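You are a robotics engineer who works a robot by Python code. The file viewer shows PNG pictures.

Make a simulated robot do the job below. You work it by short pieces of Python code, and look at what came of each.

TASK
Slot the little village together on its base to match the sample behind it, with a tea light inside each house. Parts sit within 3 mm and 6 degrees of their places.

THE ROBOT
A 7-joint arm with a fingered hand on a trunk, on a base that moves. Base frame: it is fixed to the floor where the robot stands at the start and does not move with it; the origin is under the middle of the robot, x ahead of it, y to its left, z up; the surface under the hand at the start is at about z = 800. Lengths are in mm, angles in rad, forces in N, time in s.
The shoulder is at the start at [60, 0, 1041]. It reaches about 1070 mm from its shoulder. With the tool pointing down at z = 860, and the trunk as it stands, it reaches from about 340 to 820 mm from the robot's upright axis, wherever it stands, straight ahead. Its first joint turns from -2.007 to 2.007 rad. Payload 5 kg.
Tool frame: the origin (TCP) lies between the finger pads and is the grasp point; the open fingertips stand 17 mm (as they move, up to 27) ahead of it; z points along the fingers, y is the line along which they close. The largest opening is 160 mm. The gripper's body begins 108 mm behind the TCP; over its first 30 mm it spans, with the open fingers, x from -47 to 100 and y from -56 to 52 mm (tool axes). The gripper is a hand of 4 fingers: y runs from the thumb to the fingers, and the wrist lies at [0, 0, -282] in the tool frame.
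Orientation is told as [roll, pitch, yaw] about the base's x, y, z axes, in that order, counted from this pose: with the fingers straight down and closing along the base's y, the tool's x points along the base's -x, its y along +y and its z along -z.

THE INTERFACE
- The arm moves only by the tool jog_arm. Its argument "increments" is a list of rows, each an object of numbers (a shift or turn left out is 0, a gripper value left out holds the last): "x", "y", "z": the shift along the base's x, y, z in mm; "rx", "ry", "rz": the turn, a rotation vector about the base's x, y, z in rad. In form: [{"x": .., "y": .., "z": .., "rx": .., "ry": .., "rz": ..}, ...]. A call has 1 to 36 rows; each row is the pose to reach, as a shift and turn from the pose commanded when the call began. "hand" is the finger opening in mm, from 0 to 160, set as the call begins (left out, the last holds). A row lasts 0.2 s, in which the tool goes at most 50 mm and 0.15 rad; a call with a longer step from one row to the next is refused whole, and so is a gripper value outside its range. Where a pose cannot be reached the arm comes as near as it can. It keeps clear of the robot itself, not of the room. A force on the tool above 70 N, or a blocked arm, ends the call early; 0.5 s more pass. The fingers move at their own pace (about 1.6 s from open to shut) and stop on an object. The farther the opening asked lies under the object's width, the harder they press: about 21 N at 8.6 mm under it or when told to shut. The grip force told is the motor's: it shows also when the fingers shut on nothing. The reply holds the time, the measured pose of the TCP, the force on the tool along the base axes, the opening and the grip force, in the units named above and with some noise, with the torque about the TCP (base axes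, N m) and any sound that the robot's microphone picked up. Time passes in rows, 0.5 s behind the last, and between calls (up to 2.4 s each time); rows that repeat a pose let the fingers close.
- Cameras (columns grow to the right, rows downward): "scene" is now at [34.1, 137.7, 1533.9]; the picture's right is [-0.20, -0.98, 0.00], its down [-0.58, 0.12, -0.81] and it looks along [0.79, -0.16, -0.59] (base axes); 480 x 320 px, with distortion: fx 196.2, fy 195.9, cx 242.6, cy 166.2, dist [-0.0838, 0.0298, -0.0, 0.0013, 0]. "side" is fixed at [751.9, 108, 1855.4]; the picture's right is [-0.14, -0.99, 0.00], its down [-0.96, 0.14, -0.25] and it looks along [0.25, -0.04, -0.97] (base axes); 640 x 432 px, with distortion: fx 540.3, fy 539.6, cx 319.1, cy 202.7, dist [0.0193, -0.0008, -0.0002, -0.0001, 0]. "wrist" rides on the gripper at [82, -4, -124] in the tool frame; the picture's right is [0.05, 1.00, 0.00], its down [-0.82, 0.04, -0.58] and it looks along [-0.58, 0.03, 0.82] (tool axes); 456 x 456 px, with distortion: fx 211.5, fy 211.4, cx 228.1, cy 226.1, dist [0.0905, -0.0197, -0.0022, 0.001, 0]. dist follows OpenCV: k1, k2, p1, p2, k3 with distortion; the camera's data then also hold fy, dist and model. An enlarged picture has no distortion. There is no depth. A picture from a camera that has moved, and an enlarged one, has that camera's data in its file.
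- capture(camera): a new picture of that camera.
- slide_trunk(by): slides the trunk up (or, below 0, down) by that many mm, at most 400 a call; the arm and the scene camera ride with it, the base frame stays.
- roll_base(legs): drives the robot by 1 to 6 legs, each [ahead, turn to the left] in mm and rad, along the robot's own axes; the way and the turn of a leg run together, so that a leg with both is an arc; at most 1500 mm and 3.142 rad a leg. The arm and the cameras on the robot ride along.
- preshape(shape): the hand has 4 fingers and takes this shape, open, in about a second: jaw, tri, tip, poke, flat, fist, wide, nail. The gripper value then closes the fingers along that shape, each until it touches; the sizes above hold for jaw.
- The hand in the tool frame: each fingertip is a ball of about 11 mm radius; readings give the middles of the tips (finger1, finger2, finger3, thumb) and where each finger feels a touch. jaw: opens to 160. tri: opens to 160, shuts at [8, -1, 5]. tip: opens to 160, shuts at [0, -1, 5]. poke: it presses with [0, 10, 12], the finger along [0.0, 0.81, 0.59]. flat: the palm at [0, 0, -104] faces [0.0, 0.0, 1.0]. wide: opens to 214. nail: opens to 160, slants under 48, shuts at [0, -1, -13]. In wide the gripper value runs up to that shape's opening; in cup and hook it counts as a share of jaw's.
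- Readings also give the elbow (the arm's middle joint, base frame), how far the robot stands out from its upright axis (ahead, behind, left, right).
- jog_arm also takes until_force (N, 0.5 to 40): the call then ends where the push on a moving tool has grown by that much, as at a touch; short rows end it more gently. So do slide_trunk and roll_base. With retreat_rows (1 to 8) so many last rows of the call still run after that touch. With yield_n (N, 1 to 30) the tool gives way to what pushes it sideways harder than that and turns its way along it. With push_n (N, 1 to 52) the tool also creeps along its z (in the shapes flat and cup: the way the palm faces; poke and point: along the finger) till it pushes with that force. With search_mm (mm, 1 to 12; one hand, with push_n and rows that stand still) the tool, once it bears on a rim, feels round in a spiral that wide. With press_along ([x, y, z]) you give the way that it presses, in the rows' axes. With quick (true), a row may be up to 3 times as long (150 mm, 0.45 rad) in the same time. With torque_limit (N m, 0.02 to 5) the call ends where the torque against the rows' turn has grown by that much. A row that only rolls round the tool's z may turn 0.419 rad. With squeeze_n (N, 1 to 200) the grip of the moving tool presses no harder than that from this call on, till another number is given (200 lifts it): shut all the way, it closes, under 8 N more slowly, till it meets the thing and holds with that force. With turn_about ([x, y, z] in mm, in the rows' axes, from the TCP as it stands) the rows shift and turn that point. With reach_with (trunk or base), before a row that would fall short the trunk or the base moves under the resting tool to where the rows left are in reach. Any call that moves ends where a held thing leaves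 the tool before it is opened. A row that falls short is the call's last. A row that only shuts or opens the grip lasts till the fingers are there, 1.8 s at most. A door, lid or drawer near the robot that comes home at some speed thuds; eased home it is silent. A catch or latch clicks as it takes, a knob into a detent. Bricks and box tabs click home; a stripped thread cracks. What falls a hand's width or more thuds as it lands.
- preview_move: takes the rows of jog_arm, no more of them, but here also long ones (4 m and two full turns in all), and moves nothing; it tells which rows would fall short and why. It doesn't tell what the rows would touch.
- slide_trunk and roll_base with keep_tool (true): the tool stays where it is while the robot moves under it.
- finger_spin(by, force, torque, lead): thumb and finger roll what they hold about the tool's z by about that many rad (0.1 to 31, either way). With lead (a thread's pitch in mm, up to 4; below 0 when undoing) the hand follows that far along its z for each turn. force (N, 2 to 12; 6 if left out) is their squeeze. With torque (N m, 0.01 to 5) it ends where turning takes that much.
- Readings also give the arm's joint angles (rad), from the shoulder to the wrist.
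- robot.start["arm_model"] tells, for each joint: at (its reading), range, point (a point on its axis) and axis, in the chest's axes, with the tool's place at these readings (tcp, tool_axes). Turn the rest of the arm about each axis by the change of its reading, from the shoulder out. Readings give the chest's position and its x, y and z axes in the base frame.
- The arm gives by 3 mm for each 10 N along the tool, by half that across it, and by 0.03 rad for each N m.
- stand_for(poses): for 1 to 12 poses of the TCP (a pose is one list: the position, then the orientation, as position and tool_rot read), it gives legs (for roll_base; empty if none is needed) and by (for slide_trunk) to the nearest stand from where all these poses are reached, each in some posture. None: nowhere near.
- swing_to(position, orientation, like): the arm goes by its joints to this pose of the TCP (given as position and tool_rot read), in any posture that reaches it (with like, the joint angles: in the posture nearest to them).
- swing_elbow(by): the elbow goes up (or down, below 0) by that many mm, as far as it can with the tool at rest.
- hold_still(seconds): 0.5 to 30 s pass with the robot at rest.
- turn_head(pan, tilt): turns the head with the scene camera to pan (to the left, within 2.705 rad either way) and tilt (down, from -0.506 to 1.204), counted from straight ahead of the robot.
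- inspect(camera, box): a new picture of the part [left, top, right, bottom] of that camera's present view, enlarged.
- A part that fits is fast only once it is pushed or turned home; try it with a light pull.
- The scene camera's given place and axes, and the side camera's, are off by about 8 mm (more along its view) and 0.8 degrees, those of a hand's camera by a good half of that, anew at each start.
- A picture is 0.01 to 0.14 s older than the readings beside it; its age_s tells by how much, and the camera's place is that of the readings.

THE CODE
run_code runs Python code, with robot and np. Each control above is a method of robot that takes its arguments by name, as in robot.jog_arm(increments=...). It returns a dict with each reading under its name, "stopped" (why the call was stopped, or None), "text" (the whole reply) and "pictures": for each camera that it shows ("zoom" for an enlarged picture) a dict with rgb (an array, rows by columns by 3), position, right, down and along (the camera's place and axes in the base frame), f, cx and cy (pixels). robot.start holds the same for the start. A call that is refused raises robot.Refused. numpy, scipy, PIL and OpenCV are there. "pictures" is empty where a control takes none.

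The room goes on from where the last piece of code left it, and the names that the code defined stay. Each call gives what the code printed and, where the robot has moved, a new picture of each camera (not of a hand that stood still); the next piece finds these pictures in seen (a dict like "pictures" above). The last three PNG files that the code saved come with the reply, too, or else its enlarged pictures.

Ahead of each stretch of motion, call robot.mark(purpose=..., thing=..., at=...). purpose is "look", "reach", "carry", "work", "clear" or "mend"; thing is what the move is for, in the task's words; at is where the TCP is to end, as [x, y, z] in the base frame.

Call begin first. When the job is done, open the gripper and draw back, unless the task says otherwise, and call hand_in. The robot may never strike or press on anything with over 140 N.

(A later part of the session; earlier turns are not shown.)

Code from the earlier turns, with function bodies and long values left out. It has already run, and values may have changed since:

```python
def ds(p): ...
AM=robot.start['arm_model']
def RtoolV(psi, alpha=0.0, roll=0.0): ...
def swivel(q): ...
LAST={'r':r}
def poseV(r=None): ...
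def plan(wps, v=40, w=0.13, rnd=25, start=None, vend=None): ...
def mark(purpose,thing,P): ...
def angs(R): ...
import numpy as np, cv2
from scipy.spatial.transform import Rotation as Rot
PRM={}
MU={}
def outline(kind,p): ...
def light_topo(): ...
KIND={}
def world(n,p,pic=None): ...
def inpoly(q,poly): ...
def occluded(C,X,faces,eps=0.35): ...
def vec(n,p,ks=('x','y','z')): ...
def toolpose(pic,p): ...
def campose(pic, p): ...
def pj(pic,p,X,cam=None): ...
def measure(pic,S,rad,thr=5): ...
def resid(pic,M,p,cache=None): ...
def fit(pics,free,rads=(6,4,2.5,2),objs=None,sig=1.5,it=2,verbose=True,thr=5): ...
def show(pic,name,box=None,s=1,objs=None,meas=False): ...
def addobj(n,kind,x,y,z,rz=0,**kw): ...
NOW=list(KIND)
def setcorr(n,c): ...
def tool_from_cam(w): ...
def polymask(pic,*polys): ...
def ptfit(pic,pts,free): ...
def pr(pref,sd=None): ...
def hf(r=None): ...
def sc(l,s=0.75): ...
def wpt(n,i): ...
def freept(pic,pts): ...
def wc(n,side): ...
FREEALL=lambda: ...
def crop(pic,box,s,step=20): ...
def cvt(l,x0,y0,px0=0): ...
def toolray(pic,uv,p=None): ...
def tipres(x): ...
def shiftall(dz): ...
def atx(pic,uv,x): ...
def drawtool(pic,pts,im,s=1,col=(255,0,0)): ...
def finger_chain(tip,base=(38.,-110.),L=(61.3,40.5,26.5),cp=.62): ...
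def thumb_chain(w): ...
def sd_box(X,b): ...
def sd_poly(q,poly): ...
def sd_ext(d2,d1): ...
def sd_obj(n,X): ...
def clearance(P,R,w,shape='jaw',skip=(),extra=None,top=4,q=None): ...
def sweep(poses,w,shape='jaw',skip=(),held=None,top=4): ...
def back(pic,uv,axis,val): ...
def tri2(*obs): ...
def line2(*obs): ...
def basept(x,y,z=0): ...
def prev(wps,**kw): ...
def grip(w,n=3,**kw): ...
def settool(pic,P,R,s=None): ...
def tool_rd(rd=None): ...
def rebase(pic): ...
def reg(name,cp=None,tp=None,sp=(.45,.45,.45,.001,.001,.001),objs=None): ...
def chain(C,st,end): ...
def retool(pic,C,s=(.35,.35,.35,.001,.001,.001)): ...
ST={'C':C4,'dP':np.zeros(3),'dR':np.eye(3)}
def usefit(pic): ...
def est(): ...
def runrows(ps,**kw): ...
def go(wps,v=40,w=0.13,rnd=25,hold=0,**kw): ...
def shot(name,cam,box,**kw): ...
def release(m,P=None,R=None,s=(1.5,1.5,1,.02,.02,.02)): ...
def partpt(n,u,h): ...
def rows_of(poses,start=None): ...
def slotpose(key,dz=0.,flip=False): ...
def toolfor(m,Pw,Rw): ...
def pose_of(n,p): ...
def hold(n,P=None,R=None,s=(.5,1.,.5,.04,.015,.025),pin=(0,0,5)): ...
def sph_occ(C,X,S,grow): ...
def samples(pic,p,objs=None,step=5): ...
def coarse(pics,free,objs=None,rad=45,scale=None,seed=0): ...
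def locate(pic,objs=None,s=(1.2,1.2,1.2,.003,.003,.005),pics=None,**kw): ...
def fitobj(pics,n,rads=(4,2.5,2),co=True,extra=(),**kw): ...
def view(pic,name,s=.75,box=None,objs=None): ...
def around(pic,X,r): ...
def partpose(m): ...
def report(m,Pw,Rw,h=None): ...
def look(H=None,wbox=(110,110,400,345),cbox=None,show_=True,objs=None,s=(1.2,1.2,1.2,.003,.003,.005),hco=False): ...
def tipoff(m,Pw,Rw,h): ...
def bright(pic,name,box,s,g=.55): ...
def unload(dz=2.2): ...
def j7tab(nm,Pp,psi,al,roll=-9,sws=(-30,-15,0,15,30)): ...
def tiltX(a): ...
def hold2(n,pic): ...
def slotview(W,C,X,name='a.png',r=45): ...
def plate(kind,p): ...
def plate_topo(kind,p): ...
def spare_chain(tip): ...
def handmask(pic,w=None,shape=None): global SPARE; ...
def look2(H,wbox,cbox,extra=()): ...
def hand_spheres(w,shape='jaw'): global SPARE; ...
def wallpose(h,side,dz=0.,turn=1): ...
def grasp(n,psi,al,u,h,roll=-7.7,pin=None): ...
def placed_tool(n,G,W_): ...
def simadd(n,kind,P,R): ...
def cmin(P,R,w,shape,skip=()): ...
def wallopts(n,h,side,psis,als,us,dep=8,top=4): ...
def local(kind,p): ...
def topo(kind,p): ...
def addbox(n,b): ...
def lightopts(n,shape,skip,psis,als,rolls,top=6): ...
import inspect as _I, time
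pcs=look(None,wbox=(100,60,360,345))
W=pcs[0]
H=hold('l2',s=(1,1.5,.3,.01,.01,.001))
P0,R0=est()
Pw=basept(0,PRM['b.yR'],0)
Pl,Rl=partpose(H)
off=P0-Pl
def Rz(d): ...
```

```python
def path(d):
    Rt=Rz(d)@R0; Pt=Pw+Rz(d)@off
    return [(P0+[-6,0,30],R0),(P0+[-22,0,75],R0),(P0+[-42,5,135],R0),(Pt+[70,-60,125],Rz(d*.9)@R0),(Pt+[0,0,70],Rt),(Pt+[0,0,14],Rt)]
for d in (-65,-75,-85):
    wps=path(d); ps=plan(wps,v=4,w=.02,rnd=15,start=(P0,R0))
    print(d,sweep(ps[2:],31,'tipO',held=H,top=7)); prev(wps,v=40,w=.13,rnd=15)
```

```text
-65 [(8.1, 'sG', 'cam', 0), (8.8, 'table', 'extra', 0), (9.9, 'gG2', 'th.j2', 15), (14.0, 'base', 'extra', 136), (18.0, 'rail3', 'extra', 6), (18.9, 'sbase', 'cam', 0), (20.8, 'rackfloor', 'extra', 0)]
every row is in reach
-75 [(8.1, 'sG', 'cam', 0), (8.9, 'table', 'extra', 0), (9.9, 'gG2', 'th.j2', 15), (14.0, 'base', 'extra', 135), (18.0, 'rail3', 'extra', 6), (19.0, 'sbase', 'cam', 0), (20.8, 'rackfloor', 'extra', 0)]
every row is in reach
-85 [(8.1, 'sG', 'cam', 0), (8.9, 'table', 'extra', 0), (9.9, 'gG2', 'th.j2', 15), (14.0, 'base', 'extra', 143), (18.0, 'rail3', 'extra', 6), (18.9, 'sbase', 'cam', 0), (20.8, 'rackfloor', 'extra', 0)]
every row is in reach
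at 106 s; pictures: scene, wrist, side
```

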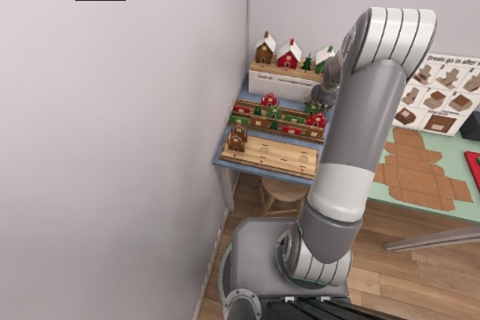

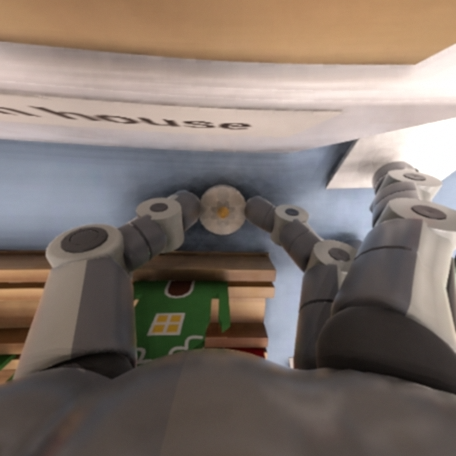

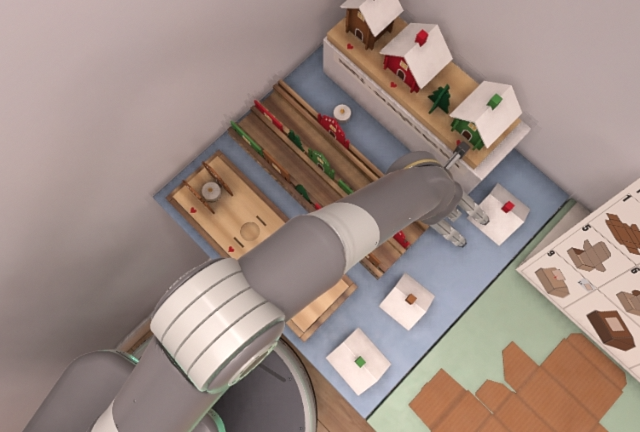

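```python
for d in (-60,-75,-90):
    j7tab('light',Pw+Rz(d)@off,-180+d,-19.9,-1.7)
q=np.array(LAST['r']['joint_angles']) if 'joint_angles' in LAST['r'] else None
print(LAST['r'].keys()); print(swivel(q) if q is not None else None)
j7tab('now',P0,-180,-19.9,-1.7)
j7tab('gR1',(663,941,900),-270,15,-7.7)
j7tab('gR1',(663,941,900),-270,22,-7.7)
```

```text
light -240 -19.9 -30: j7 -0.79 j6 0.95 elY 589 | -15: j7 -1.11 j6 1.04 elY 666 | 0: j7 4.90 j6 1.21 elY 750 | 15: j7 4.66 j6 1.42 elY 833 | 30: j7 4.44 j6 1.67 elY 910
light -255 -19.9 -30: j7 -0.64 j6 0.72 elY 575 | -15: j7 -1.01 j6 0.85 elY 656 | 0: j7 4.99 j6 1.05 elY 743 | 15: j7 4.76 j6 1.30 elY 830 | 30: j7 4.57 j6 1.58 elY 911
light -270 -19.9 -30: j7 -0.52 j6 0.47 elY 568 | -15: j7 2.50 j6 -0.65 elY 652 | 0: j7 5.04 j6 0.90 elY 742 | 15: j7 4.85 j6 1.18 elY 833 | 30: j7 4.70 j6 1.47 elY 917
dict_keys(['stopped', 'text', 'time_s', 'position', 'tool_rot', 'ft_force', 'mean force', 'wrist_torque', 'width', 'grasp_force', 'shape', 'fingertips', 'touch', 'joint angles', 'elbow', "joints allow a turn about the tool's z of", 'trunk travel left (down, up)', 'robot x, y, heading', 'stands out', 'chest position', 'chest axes', 'head pan, tilt', 'pictures'])
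None
now -180 -19.9 -30: j7 -2.89 j6 2.93 elY 725 | -15: j7 -2.87 j6 2.88 elY 725 | 0: j7 3.42 j6 2.87 elY 725 | 15: j7 3.41 j6 2.86 elY 725 | 30: j7 3.41 j6 2.86 elY 725
gR1 -270 15 -30: j7 0.41 j6 1.13 elY 704 | -15: j7 0.24 j6 1.04 elY 757 | 0: j7 6.30 j6 1.01 elY 816 | 15: j7 6.06 j6 1.05 elY 876 | 30: j7 5.83 j6 1.16 elY 932
gR1 -270 22 -30: j7 0.45 j6 1.26 elY 724 | -15: j7 0.31 j6 1.14 elY 775 | 0: j7 6.41 j6 1.08 elY 831 | 15: j7 6.19 j6 1.10 elY 888 | 30: j7 5.97 j6 1.17 elY 942
at 106 s; pictures: none, as the robot has not moved
```

```python
Pa,Ra=est()
R0=np.diag([-1.,1,-1])
print(angs(Ra), poseV()[0], angs(poseV()[1]))
import types, dis
def gl(c):
    s={i.argval for i in dis.get_instructions(c) if i.opname=='LOAD_GLOBAL'}
    for k in c.co_consts:
        if hasattr(k,'co_code'): s|=gl(k)
    return s
use={}
for k,v in list(globals().items()):
    if isinstance(v,types.FunctionType) and v.__globals__ is globals():
        for g in gl(v.__code__):
            if g in globals() and not callable(globals()[g]) and not isinstance(globals()[g],types.ModuleType): use.setdefault(g,[]).append(k)
for g,l in use.items(): print(g,l[:5])
for d in (-60,-75,-90):
    j7tab('light',Pw+Rz(d)@off,-180+d,-19.9,-1.7)
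j7tab('now',Pa,-180,-19.9,-1.7); print(swivel(np.array(LAST['r']['joint angles'])))
j7tab('gR1',(663,941,900),-270,15,-7.7)
j7tab('gR1',(663,941,900),-270,22,-7.7)
```

```text
[179.62 -19.9   -1.7 ] [715.58 717.23 821.1 ] [179.34 -20.05  -1.78]
robot ['hires', 'prev', 'mark', 'grip', 'runrows']
SZ ['hires']
flat ['res']
names ['res']
obs ['res']
RV ['toV', 'toB', 'poseV', 'reg', 'tool_from_cam']
k ['ds']
AM ['fk']
hi ['ik']
lo ['ik']
R0 ['RtoolV', 'poseV', 'angs', 'path']
LAST ['poseV', 'brief', 'shot', 'hf', 'tool']
PICS ['shot', 'reg', 'retool']
ST ['shot', 'est', 'usefit', 'runrows', 'look']
MU ['defp', 'fit', 'ptfit', 'shiftall', 'coarse']
SIG ['defp', 'fit', 'ptfit', 'freept', 'locate']
PRM ['defp', 'fit', 'show', 'reg', 'setcorr']
HELD ['pose_of', 'world', 'samples', 'resid', 'clearance']
NC ['basev', 'base_topo', 'lightv', 'light_topo']
CIRC ['basev', 'lightv']
KIND ['world', 'addobj', 'sd_obj', 'sweep', 'hold']
CH1 ['reg']
MR0 ['reg', 'tool_from_cam', 'toolray']
SH ['reg']
MP0 ['reg', 'tool_from_cam', 'toolray']
NOW ['reg', 'shiftall', 'clearance', 'hold', 'release']
TIPOBS ['tipres']
THUMB ['thumb_chain']
_hc2 ['hand_spheres']
_hc ['hand_spheres', 'handmask', '_hs']
SPARE ['hand_spheres', 'handmask', '_hs']
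ENV ['clearance', 'lightopts']
CNT ['look']
Rc ['j7tab', 'f']
chest ['j7tab', 'f']
PINT ['grasp']
STATIC ['_local0', '_topo0']
BX ['addbox']
P0 ['path']
off ['path']
Pw ['path']
light -240 -19.9 -30: j7 3.72 j6 1.30 elY 716 | -15: j7 3.62 j6 1.08 elY 776 | 0: j7 3.42 j6 0.91 elY 842 | 15: j7 3.12 j6 0.83 elY 910 | 30: j7 2.77 j6 0.85 elY 975
light -255 -19.9 -30: j7 3.86 j6 1.36 elY 724 | -15: j7 3.75 j6 1.16 elY 783 | 0: j7 3.55 j6 1.02 elY 849 | 15: j7 3.28 j6 0.95 elY 916 | 30: j7 2.96 j6 0.98 elY 981
light -270 -19.9 -30: j7 4.01 j6 1.41 elY 727 | -15: j7 3.88 j6 1.23 elY 787 | 0: j7 3.68 j6 1.11 elY 852 | 15: j7 3.42 j6 1.06 elY 919 | 30: j7 3.14 j6 1.10 elY 984
now -180 -19.9 -30: j7 2.00 j6 0.77 elY 607 | -15: j7 1.79 j6 0.62 elY 670 | 0: j7 1.43 j6 0.56 elY 737 | 15: j7 1.03 j6 0.61 elY 804 | 30: j7 0.72 j6 0.75 elY 867
3.2154462035742997
gR1 -270 15 -30: j7 3.07 j6 1.49 elY 709 | -15: j7 2.93 j6 1.48 elY 753 | 0: j7 2.77 j6 1.51 elY 800 | 15: j7 2.60 j6 1.58 elY 848 | 30: j7 2.43 j6 1.70 elY 893
gR1 -270 22 -30: j7 3.00 j6 1.43 elY 691 | -15: j7 2.84 j6 1.43 elY 737 | 0: j7 2.66 j6 1.48 elY 786 | 15: j7 2.49 j6 1.58 elY 836 | 30: j7 2.32 j6 1.72 elY 883
at 106 s; pictures: none, as the robot has not moved
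```

```python
print(AM['range'][6])
def path(d):
    Rt=Rz(d)@Ra; Pt=Pw+Rz(d)@off
    return [(Pa+[-6,0,30],Ra),(Pa+[-22,0,75],Ra),(Pa+[-42,5,135],Ra),(Pt+[70,-60,125],Rz(d*.9)@Ra),(Pt+[0,0,70],Rt),(Pt+[0,0,16],Rt)]
wps=path(37); ps=plan(wps,v=4,w=.02,rnd=15,start=(Pa,Ra))
print(sweep(ps[2:],31,'tipO',held=H,top=8)); prev(wps,v=40,w=.13,rnd=15)
ps=plan(wps,v=40,w=.13,rnd=15,start=(Pa,Ra))
# gentle start near the sample
ps=[(Pa+[-1,0,6],Ra)]+ps
print(len(ps),[np.round(p[0]).tolist() for p in ps])
```

```text
[-3.00197, 3.00197]
[(8.1, 'sG', 'cam', 0), (8.8, 'table', 'extra', 0), (9.9, 'gG2', 'th.j2', 15), (16.0, 'base', 'extra', 136), (18.0, 'rail3', 'extra', 6), (18.9, 'sbase', 'cam', 0), (20.8, 'rackfloor', 'extra', 0), (24.6, 'gR2', 'box', 0)]
every row is in reach
17 [[715.0, 718.0, 826.0], [712.0, 718.0, 837.0], [703.0, 718.0, 867.0], [691.0, 719.0, 903.0], [679.0, 722.0, 939.0], [656.0, 735.0, 956.0], [624.0, 756.0, 958.0], [593.0, 777.0, 959.0], [561.0, 798.0, 961.0], [530.0, 819.0, 963.0], [498.0, 840.0, 965.0], [468.0, 861.0, 961.0], [443.0, 883.0, 942.0], [419.0, 904.0, 922.0], [404.0, 916.0, 895.0], [404.0, 916.0, 868.0], [404.0, 916.0, 857.0]]
at 106 s; pictures: scene, wrist, side
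```

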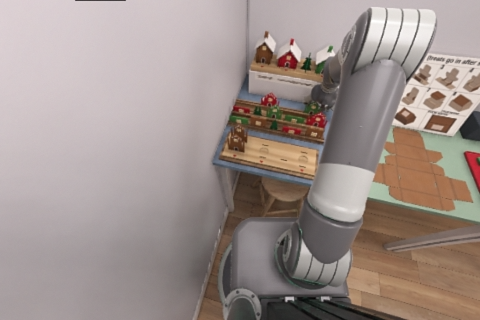

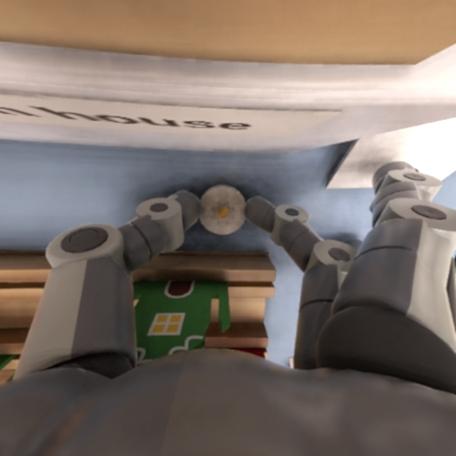

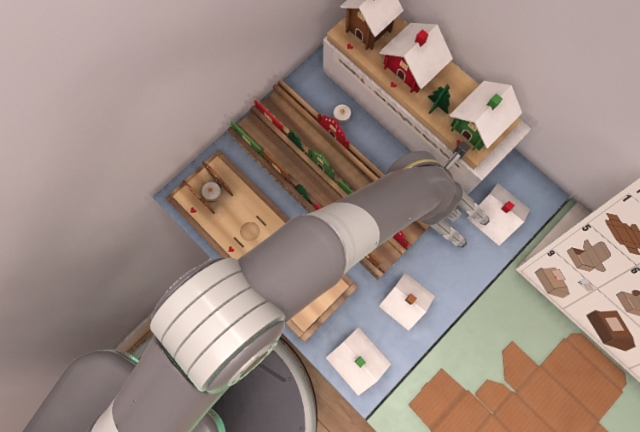

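```python
mark('carry','tea light',wps[-1][0])
r=runrows([(Pa+[-.5,0,5],Ra),(Pa+[-3,0,17],Ra),(Pa+[-6,0,30],Ra)])
pcs=look(H,wbox=(100,60,360,345)); view(pcs[0],'a.png',0.5); print(partpose(H)[0])
```

```text
t 107.3 V [710.29 715.8  851.4 ] ang [179.45 -19.82  -1.89] F(V) [0.06 0.08 0.6 ] T(V) [-0.02 -0.01  0.  ] w 30.6 grip 3.3 stop None
   q [0.201, 0.606, -0.105, 1.662, -0.087, 0.613, 1.34] elbow [ 285.  754. 1334.] chest z 1040.6
   fingertips: [[29.9, 108.8, -3.2], [-0.1, 27.0, 6.5], [-29.9, 108.6, -2.5], [0.2, -28.2, 4.0]] | touch: [-, [-1.2, 18.5, 6.2], -, [0.2, -17.0, 5.3]] | joints allow a turn about the tool's z of: [2.618, -4.887]
   read-aim [ 0.57 -2.2   0.82] [-0.19  0.04 -0.19]
fit: W28 n=568 med=0.19
tp107.3. x=0.34(0.04) y=1.13(0.02) z=0.58(0.06) rx=-0.13(0.03) ry=-0.03(0.03) rz=0.12(0.02)
score 0.81 tool [709.89 716.78 850.31] [179.69 -19.91  -1.91]
fit: W28 n=37 med=0.22
score 0.00 l2h. x=0.01(0.14) y=-1.10(0.08) z=-0.13(0.21) rx=0.17(0.44) ry=0.05(0.34) rz=0.00(0.06)
[711.88 715.33 829.78]
at 107 s; pictures: scene, wrist, side, a.png
```

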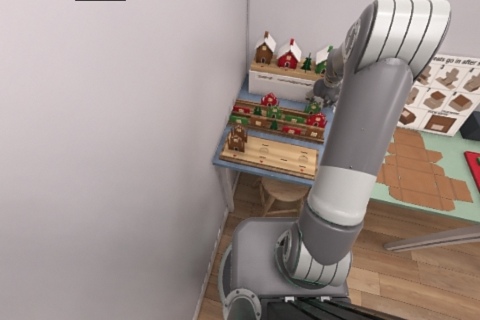

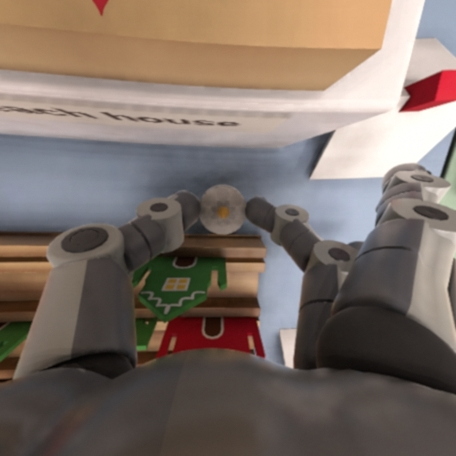

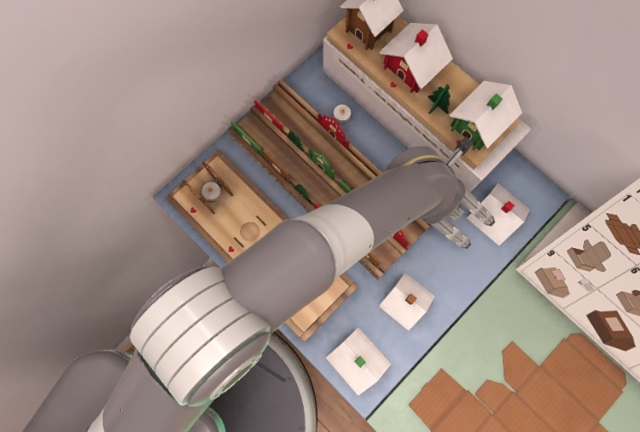

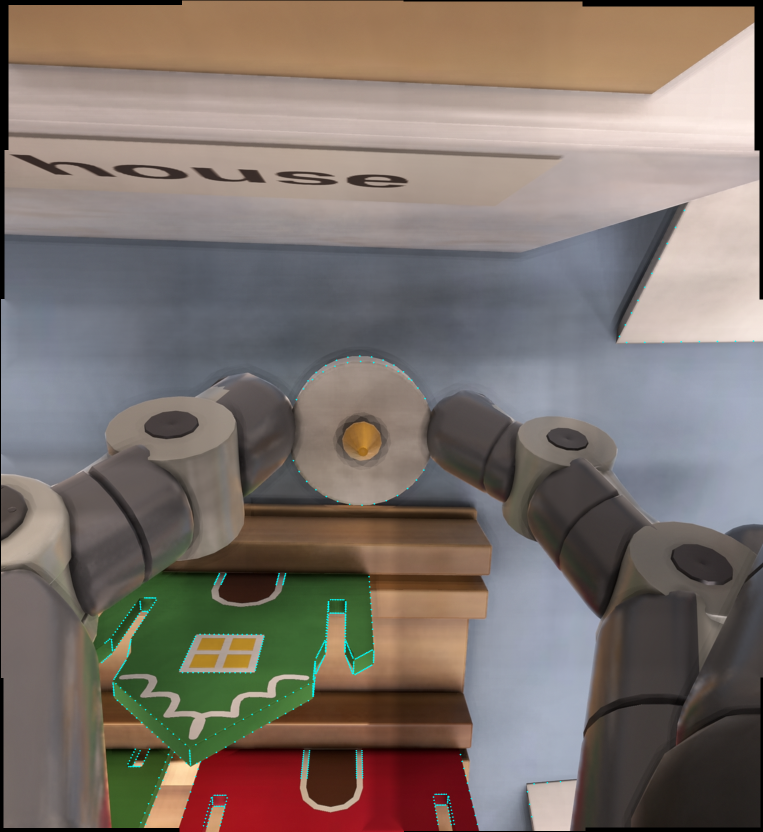

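```python
Pb,Rb_=est(); off=Pb-partpose(H)[0]; Ra=Rb_
wps=path(37)[1:]
r=go(wps,v=38,w=.12,rnd=15)
pcs=look(H,wbox=(90,60,370,345)); view(pcs[0],'a.png',0.5); Pl,Rl=partpose(H); print(Pl-Pw,Rl[:,2])
```

```text
t 111.0 V [403.6  914.32 854.5 ] ang [-143.48  -19.94   -1.78] F(V) [ 0.1 -0.2  0.3] T(V) [0.01 0.01 0.02] w 30.4 grip 2.8 stop None
   q [0.042, 0.052, 0.192, 2.503, 0.108, 0.284, 1.091] elbow [  94.  766. 1426.] chest z 1041.7
   fingertips: [[30.8, 107.6, -2.2], [-0.1, 27.0, 6.5], [-29.9, 108.6, -2.5], [-0.1, -26.7, 4.2]] | touch: [-, [-0.6, 18.3, 5.4], -, [0.8, -17.1, 5.6]] | joints allow a turn about the tool's z of: [1.92, -5.236]
   read-aim [-0.87 -1.09 -1.31] [ 0.12  0.04 -0.07]
fit: W29 n=459 med=0.26
tp111.0. x=-2.25(0.02) y=1.18(0.04) z=-1.68(0.06) rx=0.01(0.05) ry=0.03(0.02) rz=0.22(0.01)
score 0.65 tool [401.86 915.8  854.4 ] [-143.27  -19.85   -1.74]
fit: W29 n=38 med=0.37
score 0.00 l2h. x=0.11(0.16) y=-1.11(0.09) z=-0.01(0.22) rx=0.04(0.45) ry=0.27(0.38) rz=0.00(0.06)
[-2.46  0.17 13.66] [-0. -0.  1.]
at 111 s; pictures: scene, wrist, side, a.png
```

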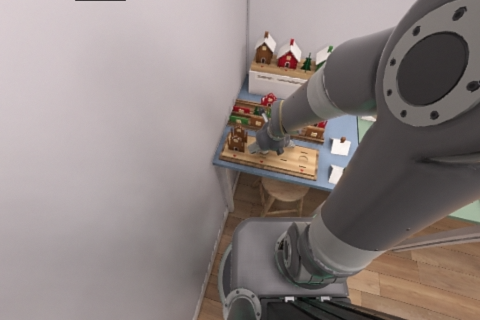

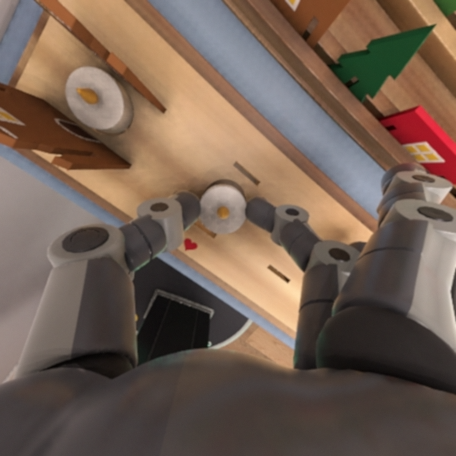

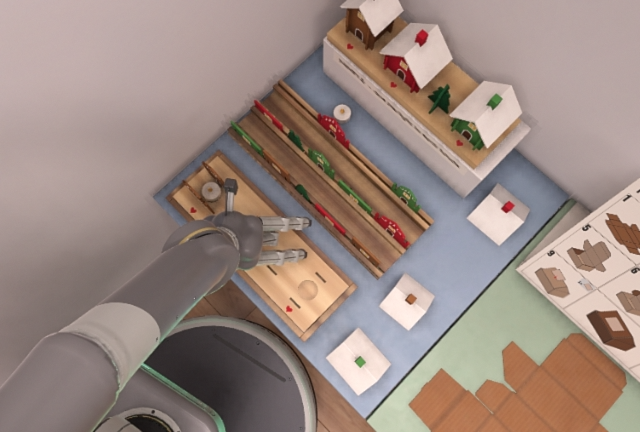

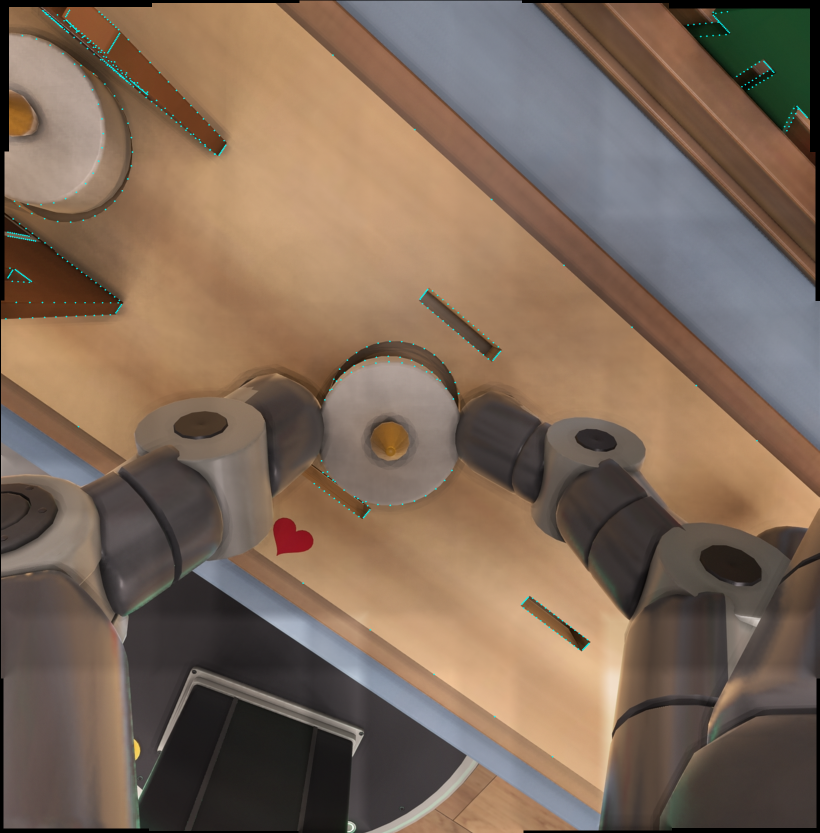

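```python
P,R=est(); d=Pw-Pl
mark('carry','tea light',P+d)
r=runrows([(P+d*[.7,.7,0]+[0,0,-4],R),(P+d*[1,1,0]+[0,0,-9],R),(P+d+[0,0,2],R),(P+d+[0,0,1.0],R)])
pcs=look(H,wbox=(90,60,370,345)); view(pcs[0],'a.png',0.5); Pl,Rl=partpose(H); print(Pl-Pw,Rl[:,2])
```

```text
t 112.2 V [406.88 914.38 843.2 ] ang [-143.48  -19.94   -1.78] F(V) [0.28 0.04 0.6 ] T(V) [ 0.05  0.02 -0.02] w 30.3 grip 3.5 stop None
   q [0.044, 0.091, 0.19, 2.503, 0.122, 0.241, 1.093] elbow [ 106.  769. 1423.] chest z 1041.7
   fingertips: [[29.8, 109.4, -4.0], [0.8, 27.4, 6.9], [-30.4, 110.1, -4.0], [-0.1, -26.7, 4.2]] | touch: [-, [-1.5, 18.2, 6.6], -, [-1.9, -18.9, 7.6]] | joints allow a turn about the tool's z of: [2.094, -5.236]
   read-aim [ 2.43 -1.34  1.88] [ 0.02 -0.06 -0.24]
fit: W30 n=326 med=0.39
tp112.2. x=-2.11(0.02) y=0.99(0.04) z=-0.30(0.06) rx=0.05(0.05) ry=0.14(0.03) rz=0.25(0.01)
score 0.79 tool [404.46 915.43 843.12] [-143.28  -19.79   -1.63]
fit: W30 n=38 med=0.27
score 0.00 l2h. x=0.10(0.15) y=-0.94(0.08) z=0.05(0.21) rx=0.12(0.46) ry=0.29(0.36) rz=0.00(0.06)
[ 0.21 -0.28  2.32] [-0. -0.  1.]
at 112 s; pictures: scene, wrist, side, a.png
```

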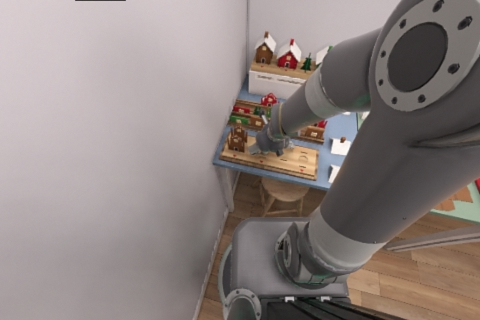

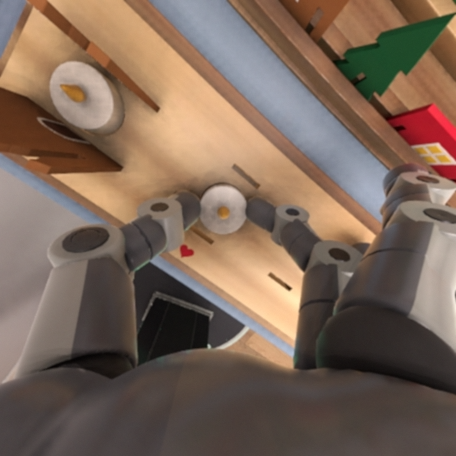

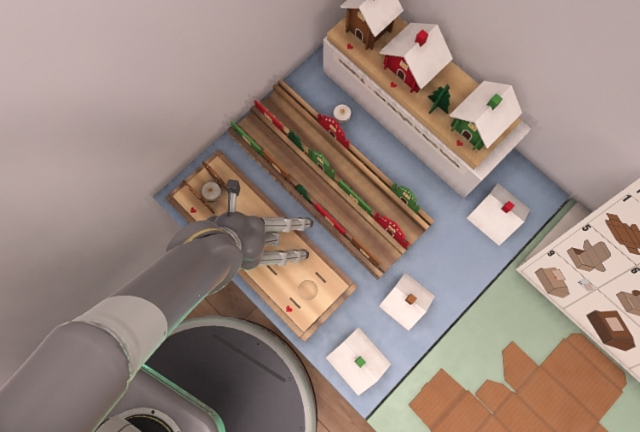

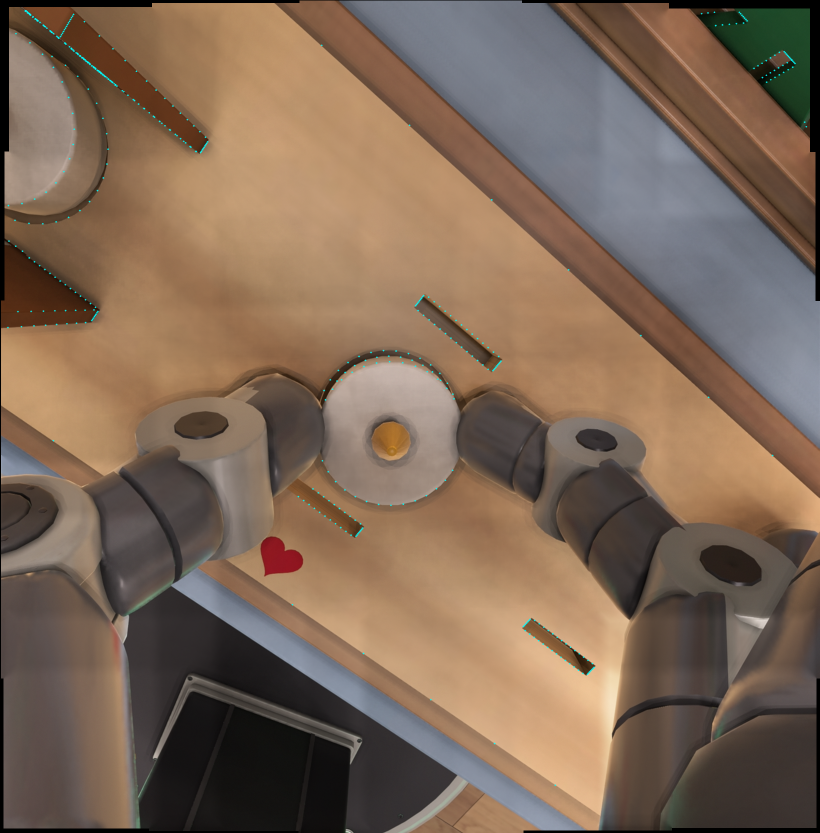

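```python
P,R=est()
r=runrows([(P+[-.1,.15,-1.2],R),(P+[-.2,.25,-2.4],R),(P+[-.2,.25,-3.2],R)])
pcs=look(H,wbox=(90,60,370,345)); Pl,Rl=partpose(H); print(Pl-Pw,Rl[:,2]); view(pcs[0],'a.png',0.5)
```

```text
t 113.3 V [406.4  915.24 844.  ] ang [-143.59  -20.05   -1.49] F(V) [-0.17 -1.74  5.9 ] T(V) [0.1  0.09 0.06] w 30.2 grip 5.5 stop None
   q [0.049, 0.094, 0.197, 2.503, 0.136, 0.237, 1.082] elbow [ 107.  768. 1424.] chest z 1041.8
   fingertips: [[30.8, 109.2, -3.3], [0.8, 27.4, 6.9], [-29.2, 109.7, -2.5], [-0.1, -26.7, 4.2]] | touch: [-, [-2.0, 19.1, 5.8], -, [-4.4, -23.8, 13.1]] | joints allow a turn about the tool's z of: [3.142, -5.236]
   read-aim [ 2.02 -0.24  3.87] [ 0.22 -0.14 -0.23]
fit: W31 n=325 med=0.35
tp113.3. x=-2.00(0.02) y=1.83(0.04) z=1.83(0.06) rx=0.19(0.05) ry=0.16(0.03) rz=0.20(0.01)
score 0.79 tool [404.37 916.53 842.05] [-143.37  -19.86   -1.5 ]
fit: W31 n=37 med=0.39
score 0.00 l2h. x=-0.01(0.15) y=-0.43(0.09) z=0.03(0.22) rx=0.13(0.52) ry=0.16(0.37) rz=0.00(0.06)
[0.29 0.37 1.24] [ 0.   -0.01  1.  ]
at 113 s; pictures: scene, wrist, side, a.png
```

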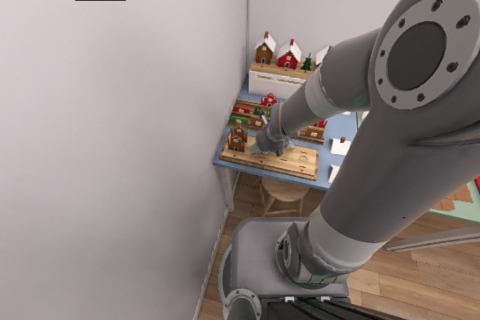

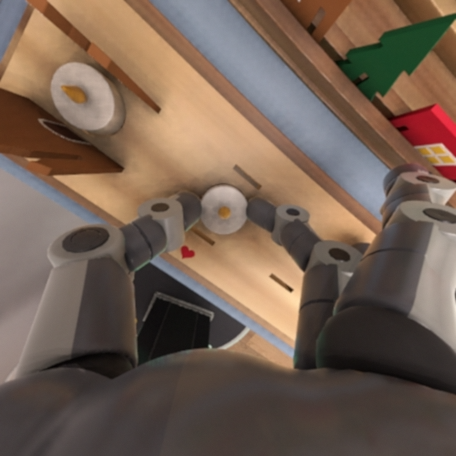

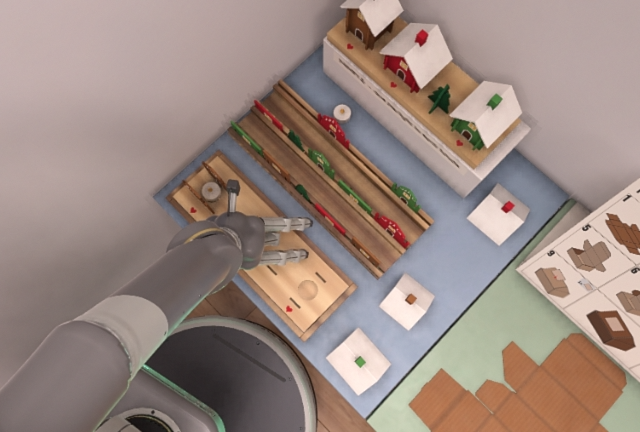

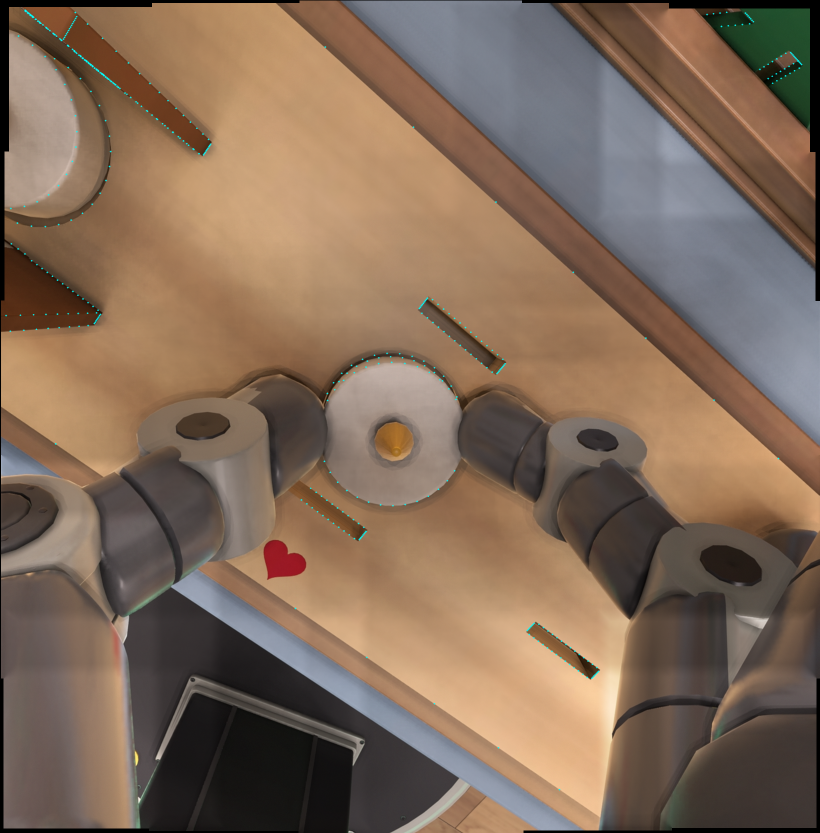

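```python
P,R=est()
mark('clear','tea light',P+[0,0,12])
Lp=release(H,Pw+[0,0,-3],np.eye(3),s=(1,1,1,.03,.03,.001)); unload(2.0); P,R=est()
r=runrows([(P,R),(P,R),(P+[0,0,2],R),(P+[0,0,8],R),(P+[0,0,14],R)],hand=43)
pcs=look(None,wbox=(90,60,370,345),objs=[n for n in NOW if n!=Lp]); fitobj(pcs,Lp,co=False); print(vec(Lp,PRM)-Pw); view(pcs[0],'a.png',0.5)
```

```text
t 116.0 V [406.   914.03 855.7 ] ang [-143.59  -20.05   -1.49] F(V) [ 1.06  0.09 -0.2 ] T(V) [-0.03  0.02  0.01] w 43.0 grip 0.1 stop None
   q [0.051, 0.059, 0.195, 2.496, 0.124, 0.286, 1.07] elbow [  96.  766. 1423.] chest z 1041.7
   fingertips: [[30.3, 124.3, -15.5], [-0.1, 32.5, 6.9], [-29.7, 123.6, -15.2], [0.2, -34.3, 5.2]] | joints allow a turn about the tool's z of: [1.92, -5.236]
   read-aim [ 1.83 -1.95  1.69] [ 0.08 -0.14 -0.17]
fit: W32 n=440 med=0.26
tp116.0. x=-1.52(0.02) y=1.01(0.04) z=0.48(0.05) rx=0.25(0.05) ry=0.05(0.02) rz=0.16(0.01)
score 0.73 tool [404.86 915.71 854.7 ] [-143.4   -19.98   -1.52]
fit: W32 n=36 med=0.39
score 0.00 l2p. x=407.42(0.35) y=916.13(0.34) z=817.31(0.50) rx=0.26(1.26) ry=0.13(1.25) rz=0.00(0.06)
[ 0.5   0.35 -2.83]
at 116 s; pictures: scene, wrist, side, a.png
```

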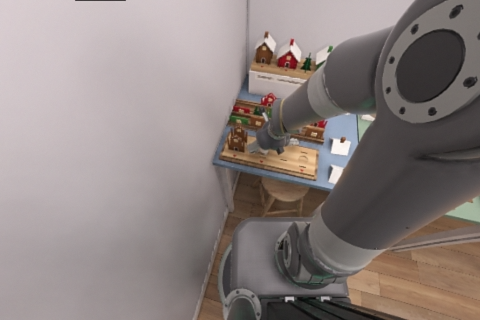

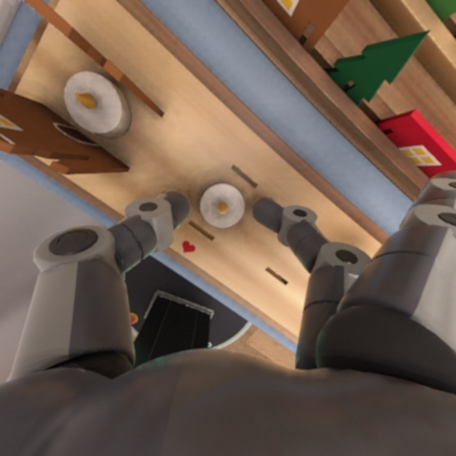

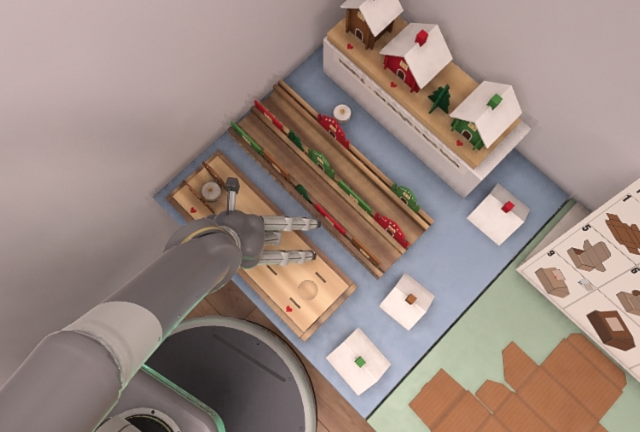

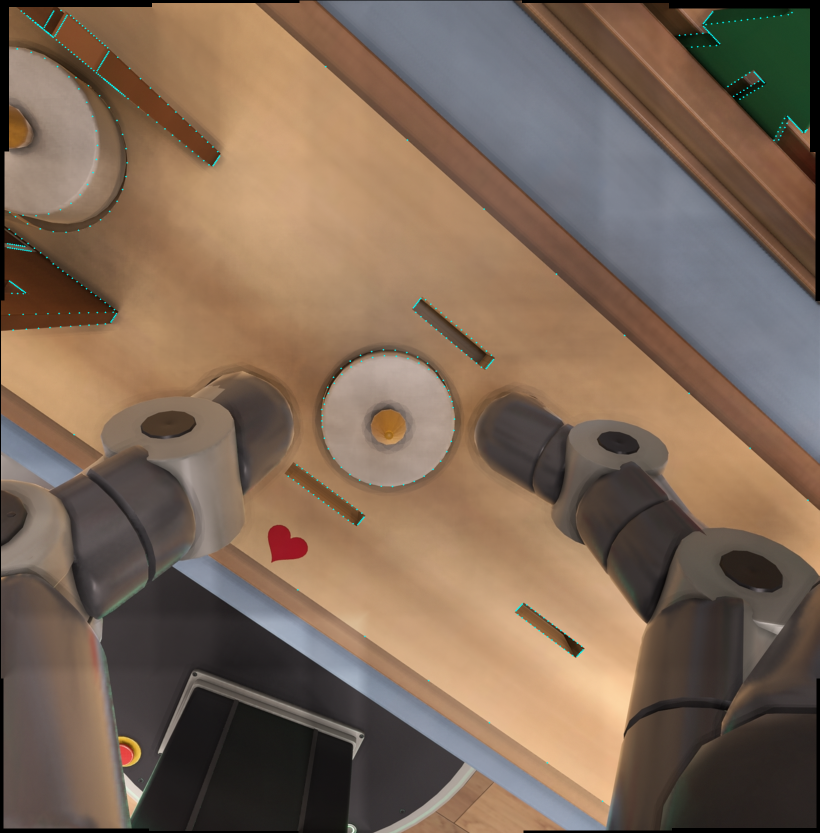

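```python
print({k:round(v,2) for k,v in PRM.items() if k.startswith(('gR.','gG.','gB.'))})
for n in ('gR1','gR2','gG1','gG2','gB1p','gB2p'): print(n,KIND[n],vec(n,PRM),np.degrees(vec(n,PRM,('rx','ry','rz'))))
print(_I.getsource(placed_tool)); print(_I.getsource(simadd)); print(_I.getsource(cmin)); 
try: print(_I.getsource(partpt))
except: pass
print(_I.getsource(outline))
```

```text
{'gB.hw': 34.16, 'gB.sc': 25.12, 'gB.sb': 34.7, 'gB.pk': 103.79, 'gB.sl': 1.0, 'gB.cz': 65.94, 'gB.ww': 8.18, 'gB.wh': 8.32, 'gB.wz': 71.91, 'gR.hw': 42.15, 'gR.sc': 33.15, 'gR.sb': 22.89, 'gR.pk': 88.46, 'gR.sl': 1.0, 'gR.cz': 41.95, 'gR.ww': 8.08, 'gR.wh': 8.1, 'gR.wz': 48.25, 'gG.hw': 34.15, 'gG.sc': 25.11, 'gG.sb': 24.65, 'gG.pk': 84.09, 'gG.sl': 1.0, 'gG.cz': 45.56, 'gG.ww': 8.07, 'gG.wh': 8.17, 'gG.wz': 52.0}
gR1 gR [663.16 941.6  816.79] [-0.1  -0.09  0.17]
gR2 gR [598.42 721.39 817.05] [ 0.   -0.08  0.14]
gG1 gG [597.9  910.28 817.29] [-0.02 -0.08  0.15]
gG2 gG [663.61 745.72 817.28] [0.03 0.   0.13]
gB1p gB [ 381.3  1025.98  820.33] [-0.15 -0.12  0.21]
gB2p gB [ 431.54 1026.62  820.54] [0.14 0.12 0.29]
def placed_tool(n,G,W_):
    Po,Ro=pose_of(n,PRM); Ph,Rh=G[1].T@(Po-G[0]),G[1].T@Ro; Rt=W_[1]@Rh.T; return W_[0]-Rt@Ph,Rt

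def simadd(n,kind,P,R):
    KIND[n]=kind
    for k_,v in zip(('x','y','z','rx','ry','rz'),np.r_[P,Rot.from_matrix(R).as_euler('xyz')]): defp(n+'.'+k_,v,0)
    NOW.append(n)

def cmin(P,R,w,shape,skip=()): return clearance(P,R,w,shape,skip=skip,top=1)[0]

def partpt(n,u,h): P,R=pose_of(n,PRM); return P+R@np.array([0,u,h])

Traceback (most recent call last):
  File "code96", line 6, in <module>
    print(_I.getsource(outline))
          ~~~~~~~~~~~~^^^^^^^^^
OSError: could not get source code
at 116 s; pictures: none, as the robot has not moved
```

```python
def gopts(n,key,psis,als,deps,top=6,rolls=(-7.7,),wopen=16):
    o=[]
    for psi in psis:
        for al in als:
            for dep in deps:
              for ro in rolls:
                G=grasp(n,psi,al,0,PRM[KIND[n]+'.pk']-dep,ro)
                c1=min(cmin(*G,wopen,'tipO',(n,)),cmin(*G,1,'tipU',(n,)))
                for fl in(False,True):
                    T=placed_tool(n,G,slotpose(key,0,fl)); c2=min(cmin(*T,1,'tipU',(n,)),cmin(*T,12,'tipO',(n,)))
                    o.append((min(c1[0],c2[0]),psi,al,dep,ro,fl,round(angs(T[1])[0]),c1,c2))
    o.sort(key=lambda x:-x[0]); print(n,key)
    for x in o[:top]: print('  ',x)
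gopts('gR1','Rb',(-270,),(15,22),(12.5,16,20),top=12)
gopts('gR2','Rb',(-270,-90),(0,15,22),(12.5,16),top=12)
simadd('gRs','gR',*slotpose('Rb'))
gopts('gR2','Rf',(-270,-90),(0,15,22),(12.5,16),top=16)
NOW.remove('gRs')
simadd('gRs','gR',*slotpose('Rf'))
gopts('gR2','Rb',(-270,-90),(0,15,22),(12.5,16),top=10)
NOW.remove('gRs')
```

```text
gR1 Rb
   (9.6, -270, 15, 12.5, -7.7, False, 90, (9.6, 'gG1', 'f+30.2'), (37.2, 'l2p', 'f+0.2'))
   (9.6, -270, 15, 12.5, -7.7, True, -90, (9.6, 'gG1', 'f+30.2'), (18.0, 'wB1', 'f+30.2'))
   (8.4, -270, 22, 12.5, -7.7, False, 90, (8.4, 'gG1', 'f+30.2'), (37.2, 'l2p', 'f+0.2'))
   (8.4, -270, 22, 12.5, -7.7, True, -90, (8.4, 'gG1', 'f+30.2'), (14.0, 'wB1', 'f+30.2'))
   (8.1, -270, 15, 16, -7.7, False, 90, (8.1, 'gG1', 'f+30.2'), (33.8, 'l2p', 'f+0.2'))
   (8.1, -270, 15, 16, -7.7, True, -90, (8.1, 'gG1', 'f+30.2'), (14.5, 'wB1', 'f+30.2'))
   (7.1, -270, 22, 16, -7.7, False, 90, (7.1, 'gG1', 'f+30.2'), (33.8, 'l2p', 'f+0.2'))
   (7.1, -270, 22, 16, -7.7, True, -90, (7.1, 'gG1', 'f+30.2'), (10.5, 'wB1', 'f+30.2'))
   (6.6, -270, 15, 20, -7.7, False, 90, (6.6, 'gG1', 'f+30.2'), (29.9, 'l2p', 'f+0.2'))
   (6.6, -270, 15, 20, -7.7, True, -90, (6.6, 'gG1', 'f+30.2'), (10.5, 'wB1', 'f+30.2'))
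   (5.7, -270, 22, 20, -7.7, False, 90, (5.7, 'gG1', 'f+30.j2'), (29.9, 'l2p', 'f+0.2'))
   (5.7, -270, 22, 20, -7.7, True, -90, (5.7, 'gG1', 'f+30.j2'), (6.6, 'wB1', 'f+30.2'))
gR2 Rb
   (23.2, -270, 15, 12.5, -7.7, False, 90, (23.2, 'gG2', 'th.j2'), (37.2, 'l2p', 'f+0.2'))
   (22.4, -270, 22, 12.5, -7.7, False, 90, (22.4, 'wB2', 'f+30.2'), (37.2, 'l2p', 'f+0.2'))
   (21.8, -270, 15, 16, -7.7, False, 90, (21.8, 'gG2', 'th.j2'), (33.8, 'l2p', 'f+0.2'))
   (20.8, -270, 0, 12.5, -7.7, False, 90, (20.8, 'gG2', 'th.j2'), (37.3, 'l2p', 'f+0.2'))
   (20.2, -270, 22, 16, -7.7, False, 90, (20.2, 'wB2', 'f+30.2'), (33.8, 'l2p', 'f+0.2'))
   (19.4, -270, 0, 16, -7.7, False, 90, (19.4, 'gG2', 'th.j2'), (33.9, 'l2p', 'f+0.2'))
   (18.5, -270, 0, 12.5, -7.7, True, -90, (20.8, 'gG2', 'th.j2'), (18.5, 'tB', 'f-30.2'))
   (18.0, -270, 15, 12.5, -7.7, True, -90, (23.2, 'gG2', 'th.j2'), (18.0, 'wB1', 'f+30.2'))
   (15.3, -270, 0, 16, -7.7, True, -90, (19.4, 'gG2', 'th.j2'), (15.3, 'tB', 'f-30.2'))
   (14.5, -270, 15, 16, -7.7, True, -90, (21.8, 'gG2', 'th.j2'), (14.5, 'wB1', 'f+30.2'))
   (14.0, -270, 22, 12.5, -7.7, True, -90, (22.4, 'wB2', 'f+30.2'), (14.0, 'wB1', 'f+30.2'))
   (14.0, -90, 0, 12.5, -7.7, False, -90, (14.0, 'gG2', 'f+30.2'), (18.5, 'tB', 'f-30.2'))
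gR2 Rf
   (18.4, -270, 22, 12.5, -7.7, True, -90, (22.4, 'wB2', 'f+30.2'), (18.4, 'gRs', 'f+0.1'))
   (18.0, -270, 15, 12.5, -7.7, True, -90, (23.2, 'gG2', 'th.j2'), (18.0, 'gRs', 'f+0.1'))
   (17.7, -270, 0, 12.5, -7.7, True, -90, (20.8, 'gG2', 'th.j2'), (17.7, 'gRs', 'f+0.1'))
   (17.5, -270, 22, 16, -7.7, True, -90, (20.2, 'wB2', 'f+30.2'), (17.5, 'gRs', 'f+0.1'))
   (17.1, -270, 15, 16, -7.7, True, -90, (21.8, 'gG2', 'th.j2'), (17.1, 'gRs', 'f+0.1'))
   (16.6, -270, 0, 16, -7.7, True, -90, (19.4, 'gG2', 'th.j2'), (16.6, 'gRs', 'f+0.1'))
   (14.0, -90, 0, 12.5, -7.7, False, -90, (14.0, 'gG2', 'f+30.2'), (17.7, 'gRs', 'f+0.1'))
   (12.4, -90, 0, 16, -7.7, False, -90, (12.4, 'gG2', 'f+30.2'), (16.6, 'gRs', 'f+0.1'))
   (12.1, -90, 15, 12.5, -7.7, False, -90, (12.1, 'gG2', 'f+30.2'), (18.0, 'gRs', 'f+0.1'))
   (11.1, -90, 22, 12.5, -7.7, False, -90, (11.1, 'gG2', 'f+30.2'), (18.4, 'gRs', 'f+0.1'))
   (10.8, -90, 15, 16, -7.7, False, -90, (10.8, 'gG2', 'f+30.2'), (17.1, 'gRs', 'f+0.1'))
   (9.8, -90, 22, 16, -7.7, False, -90, (9.8, 'gG2', 'f+30.2'), (17.5, 'gRs', 'f+0.1'))
   (9.3, -270, 22, 12.5, -7.7, False, 90, (22.4, 'wB2', 'f+30.2'), (9.3, 'gRs', 'th.1'))
   (9.3, -90, 22, 12.5, -7.7, True, 90, (11.1, 'gG2', 'f+30.2'), (9.3, 'gRs', 'th.1'))
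   (8.7, -270, 15, 12.5, -7.7, False, 90, (23.2, 'gG2', 'th.j2'), (8.7, 'gRs', 'th.1'))
   (8.7, -90, 15, 12.5, -7.7, True, 90, (12.1, 'gG2', 'f+30.2'), (8.7, 'gRs', 'th.1'))
gR2 Rb
   (18.4, -270, 22, 12.5, -7.7, False, 90, (22.4, 'wB2', 'f+30.2'), (18.4, 'gRs', 'f+0.1'))
   (18.0, -270, 15, 12.5, -7.7, False, 90, (23.2, 'gG2', 'th.j2'), (18.0, 'gRs', 'f+0.1'))
   (17.7, -270, 0, 12.5, -7.7, False, 90, (20.8, 'gG2', 'th.j2'), (17.7, 'gRs', 'f+0.1'))
   (17.5, -270, 22, 16, -7.7, False, 90, (20.2, 'wB2', 'f+30.2'), (17.5, 'gRs', 'f+0.1'))
   (17.1, -270, 15, 16, -7.7, False, 90, (21.8, 'gG2', 'th.j2'), (17.1, 'gRs', 'f+0.1'))
   (16.6, -270, 0, 16, -7.7, False, 90, (19.4, 'gG2', 'th.j2'), (16.6, 'gRs', 'f+0.1'))
   (14.0, -90, 0, 12.5, -7.7, True, 90, (14.0, 'gG2', 'f+30.2'), (17.7, 'gRs', 'f+0.1'))
   (12.4, -90, 0, 16, -7.7, True, 90, (12.4, 'gG2', 'f+30.2'), (16.6, 'gRs', 'f+0.1'))
   (12.1, -90, 15, 12.5, -7.7, True, 90, (12.1, 'gG2', 'f+30.2'), (18.0, 'gRs', 'f+0.1'))
   (11.1, -90, 22, 12.5, -7.7, True, 90, (11.1, 'gG2', 'f+30.2'), (18.4, 'gRs', 'f+0.1'))
at 116 s; pictures: none, as the robot has not moved
```

```python
n='gR1'; G=grasp(n,-270,20,0,PRM['gR.pk']-13); Pg,Rg=G
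T=placed_tool(n,G,slotpose('Rb')); j7tab('place',T[0],-270,20,-7.7); j7tab('pick',Pg,-270,20,-7.7)
P,R=est()
wps=[(P+[0,-3,50],R),(P+[40,-15,105],RtoolV(-175,-5,-4)),(Pg+[-90,-10,85],RtoolV(-255,16,-7)),(Pg+[-5,0,70],Rg),(Pg+[0,0,30],Rg)]
ps=plan(wps,v=5,w=.02,rnd=20,start=(P,R)); print(sweep(ps[2:],43,'tipO',top=6)); print(sweep(ps[len(ps)//3:],24,'tipO',top=6))
prev(wps,v=42,w=.135,rnd=20); print(len(plan(wps,42,.135,20,(P,R))))
print(sweep(plan([(Pg,Rg)],v=3,start=(Pg+[0,0,30],Rg)),20,'tipO',top=5))
```

```text
place -270 20 -30: j7 3.27 j6 1.03 elY 614 | -15: j7 2.98 j6 1.02 elY 688 | 0: j7 2.69 j6 1.11 elY 768 | 15: j7 2.42 j6 1.26 elY 849 | 30: j7 2.18 j6 1.46 elY 926
pick -270 20 -30: j7 3.02 j6 1.45 elY 697 | -15: j7 2.86 j6 1.44 elY 741 | 0: j7 2.69 j6 1.49 elY 790 | 15: j7 2.52 j6 1.58 elY 839 | 30: j7 2.36 j6 1.71 elY 885
[(15.7, 'sbase', 'th.j1', 138), (18.9, 'l2p', 'f+0.2', 0), (23.4, 'gR1', 'th.2', 138), (28.2, 'base', 'th.2', 0), (28.3, 'gB1p', 'th.j2', 0), (31.0, 'ped', 'th.j1', 138)]
[(14.9, 'gR1', 'th.2', 93), (20.5, 'sbase', 'th.j1', 93), (33.0, 'ped', 'th.j1', 93), (37.7, 'sR', 'th.0', 93), (39.9, 'gG1', 'f+0.j2', 93), (49.1, 'tB', 'f+30.2', 93)]
every row is in reach
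22
[(6.1, 'gR1', 'f+0.2', 6), (17.1, 'ped', 'th.j1', 11), (19.5, 'sbase', 'th.0', 5), (21.3, 'tB', 'f+30.2', 11), (22.6, 'gG1', 'f+0.j2', 11)]
at 116 s; pictures: scene, wrist, side
```

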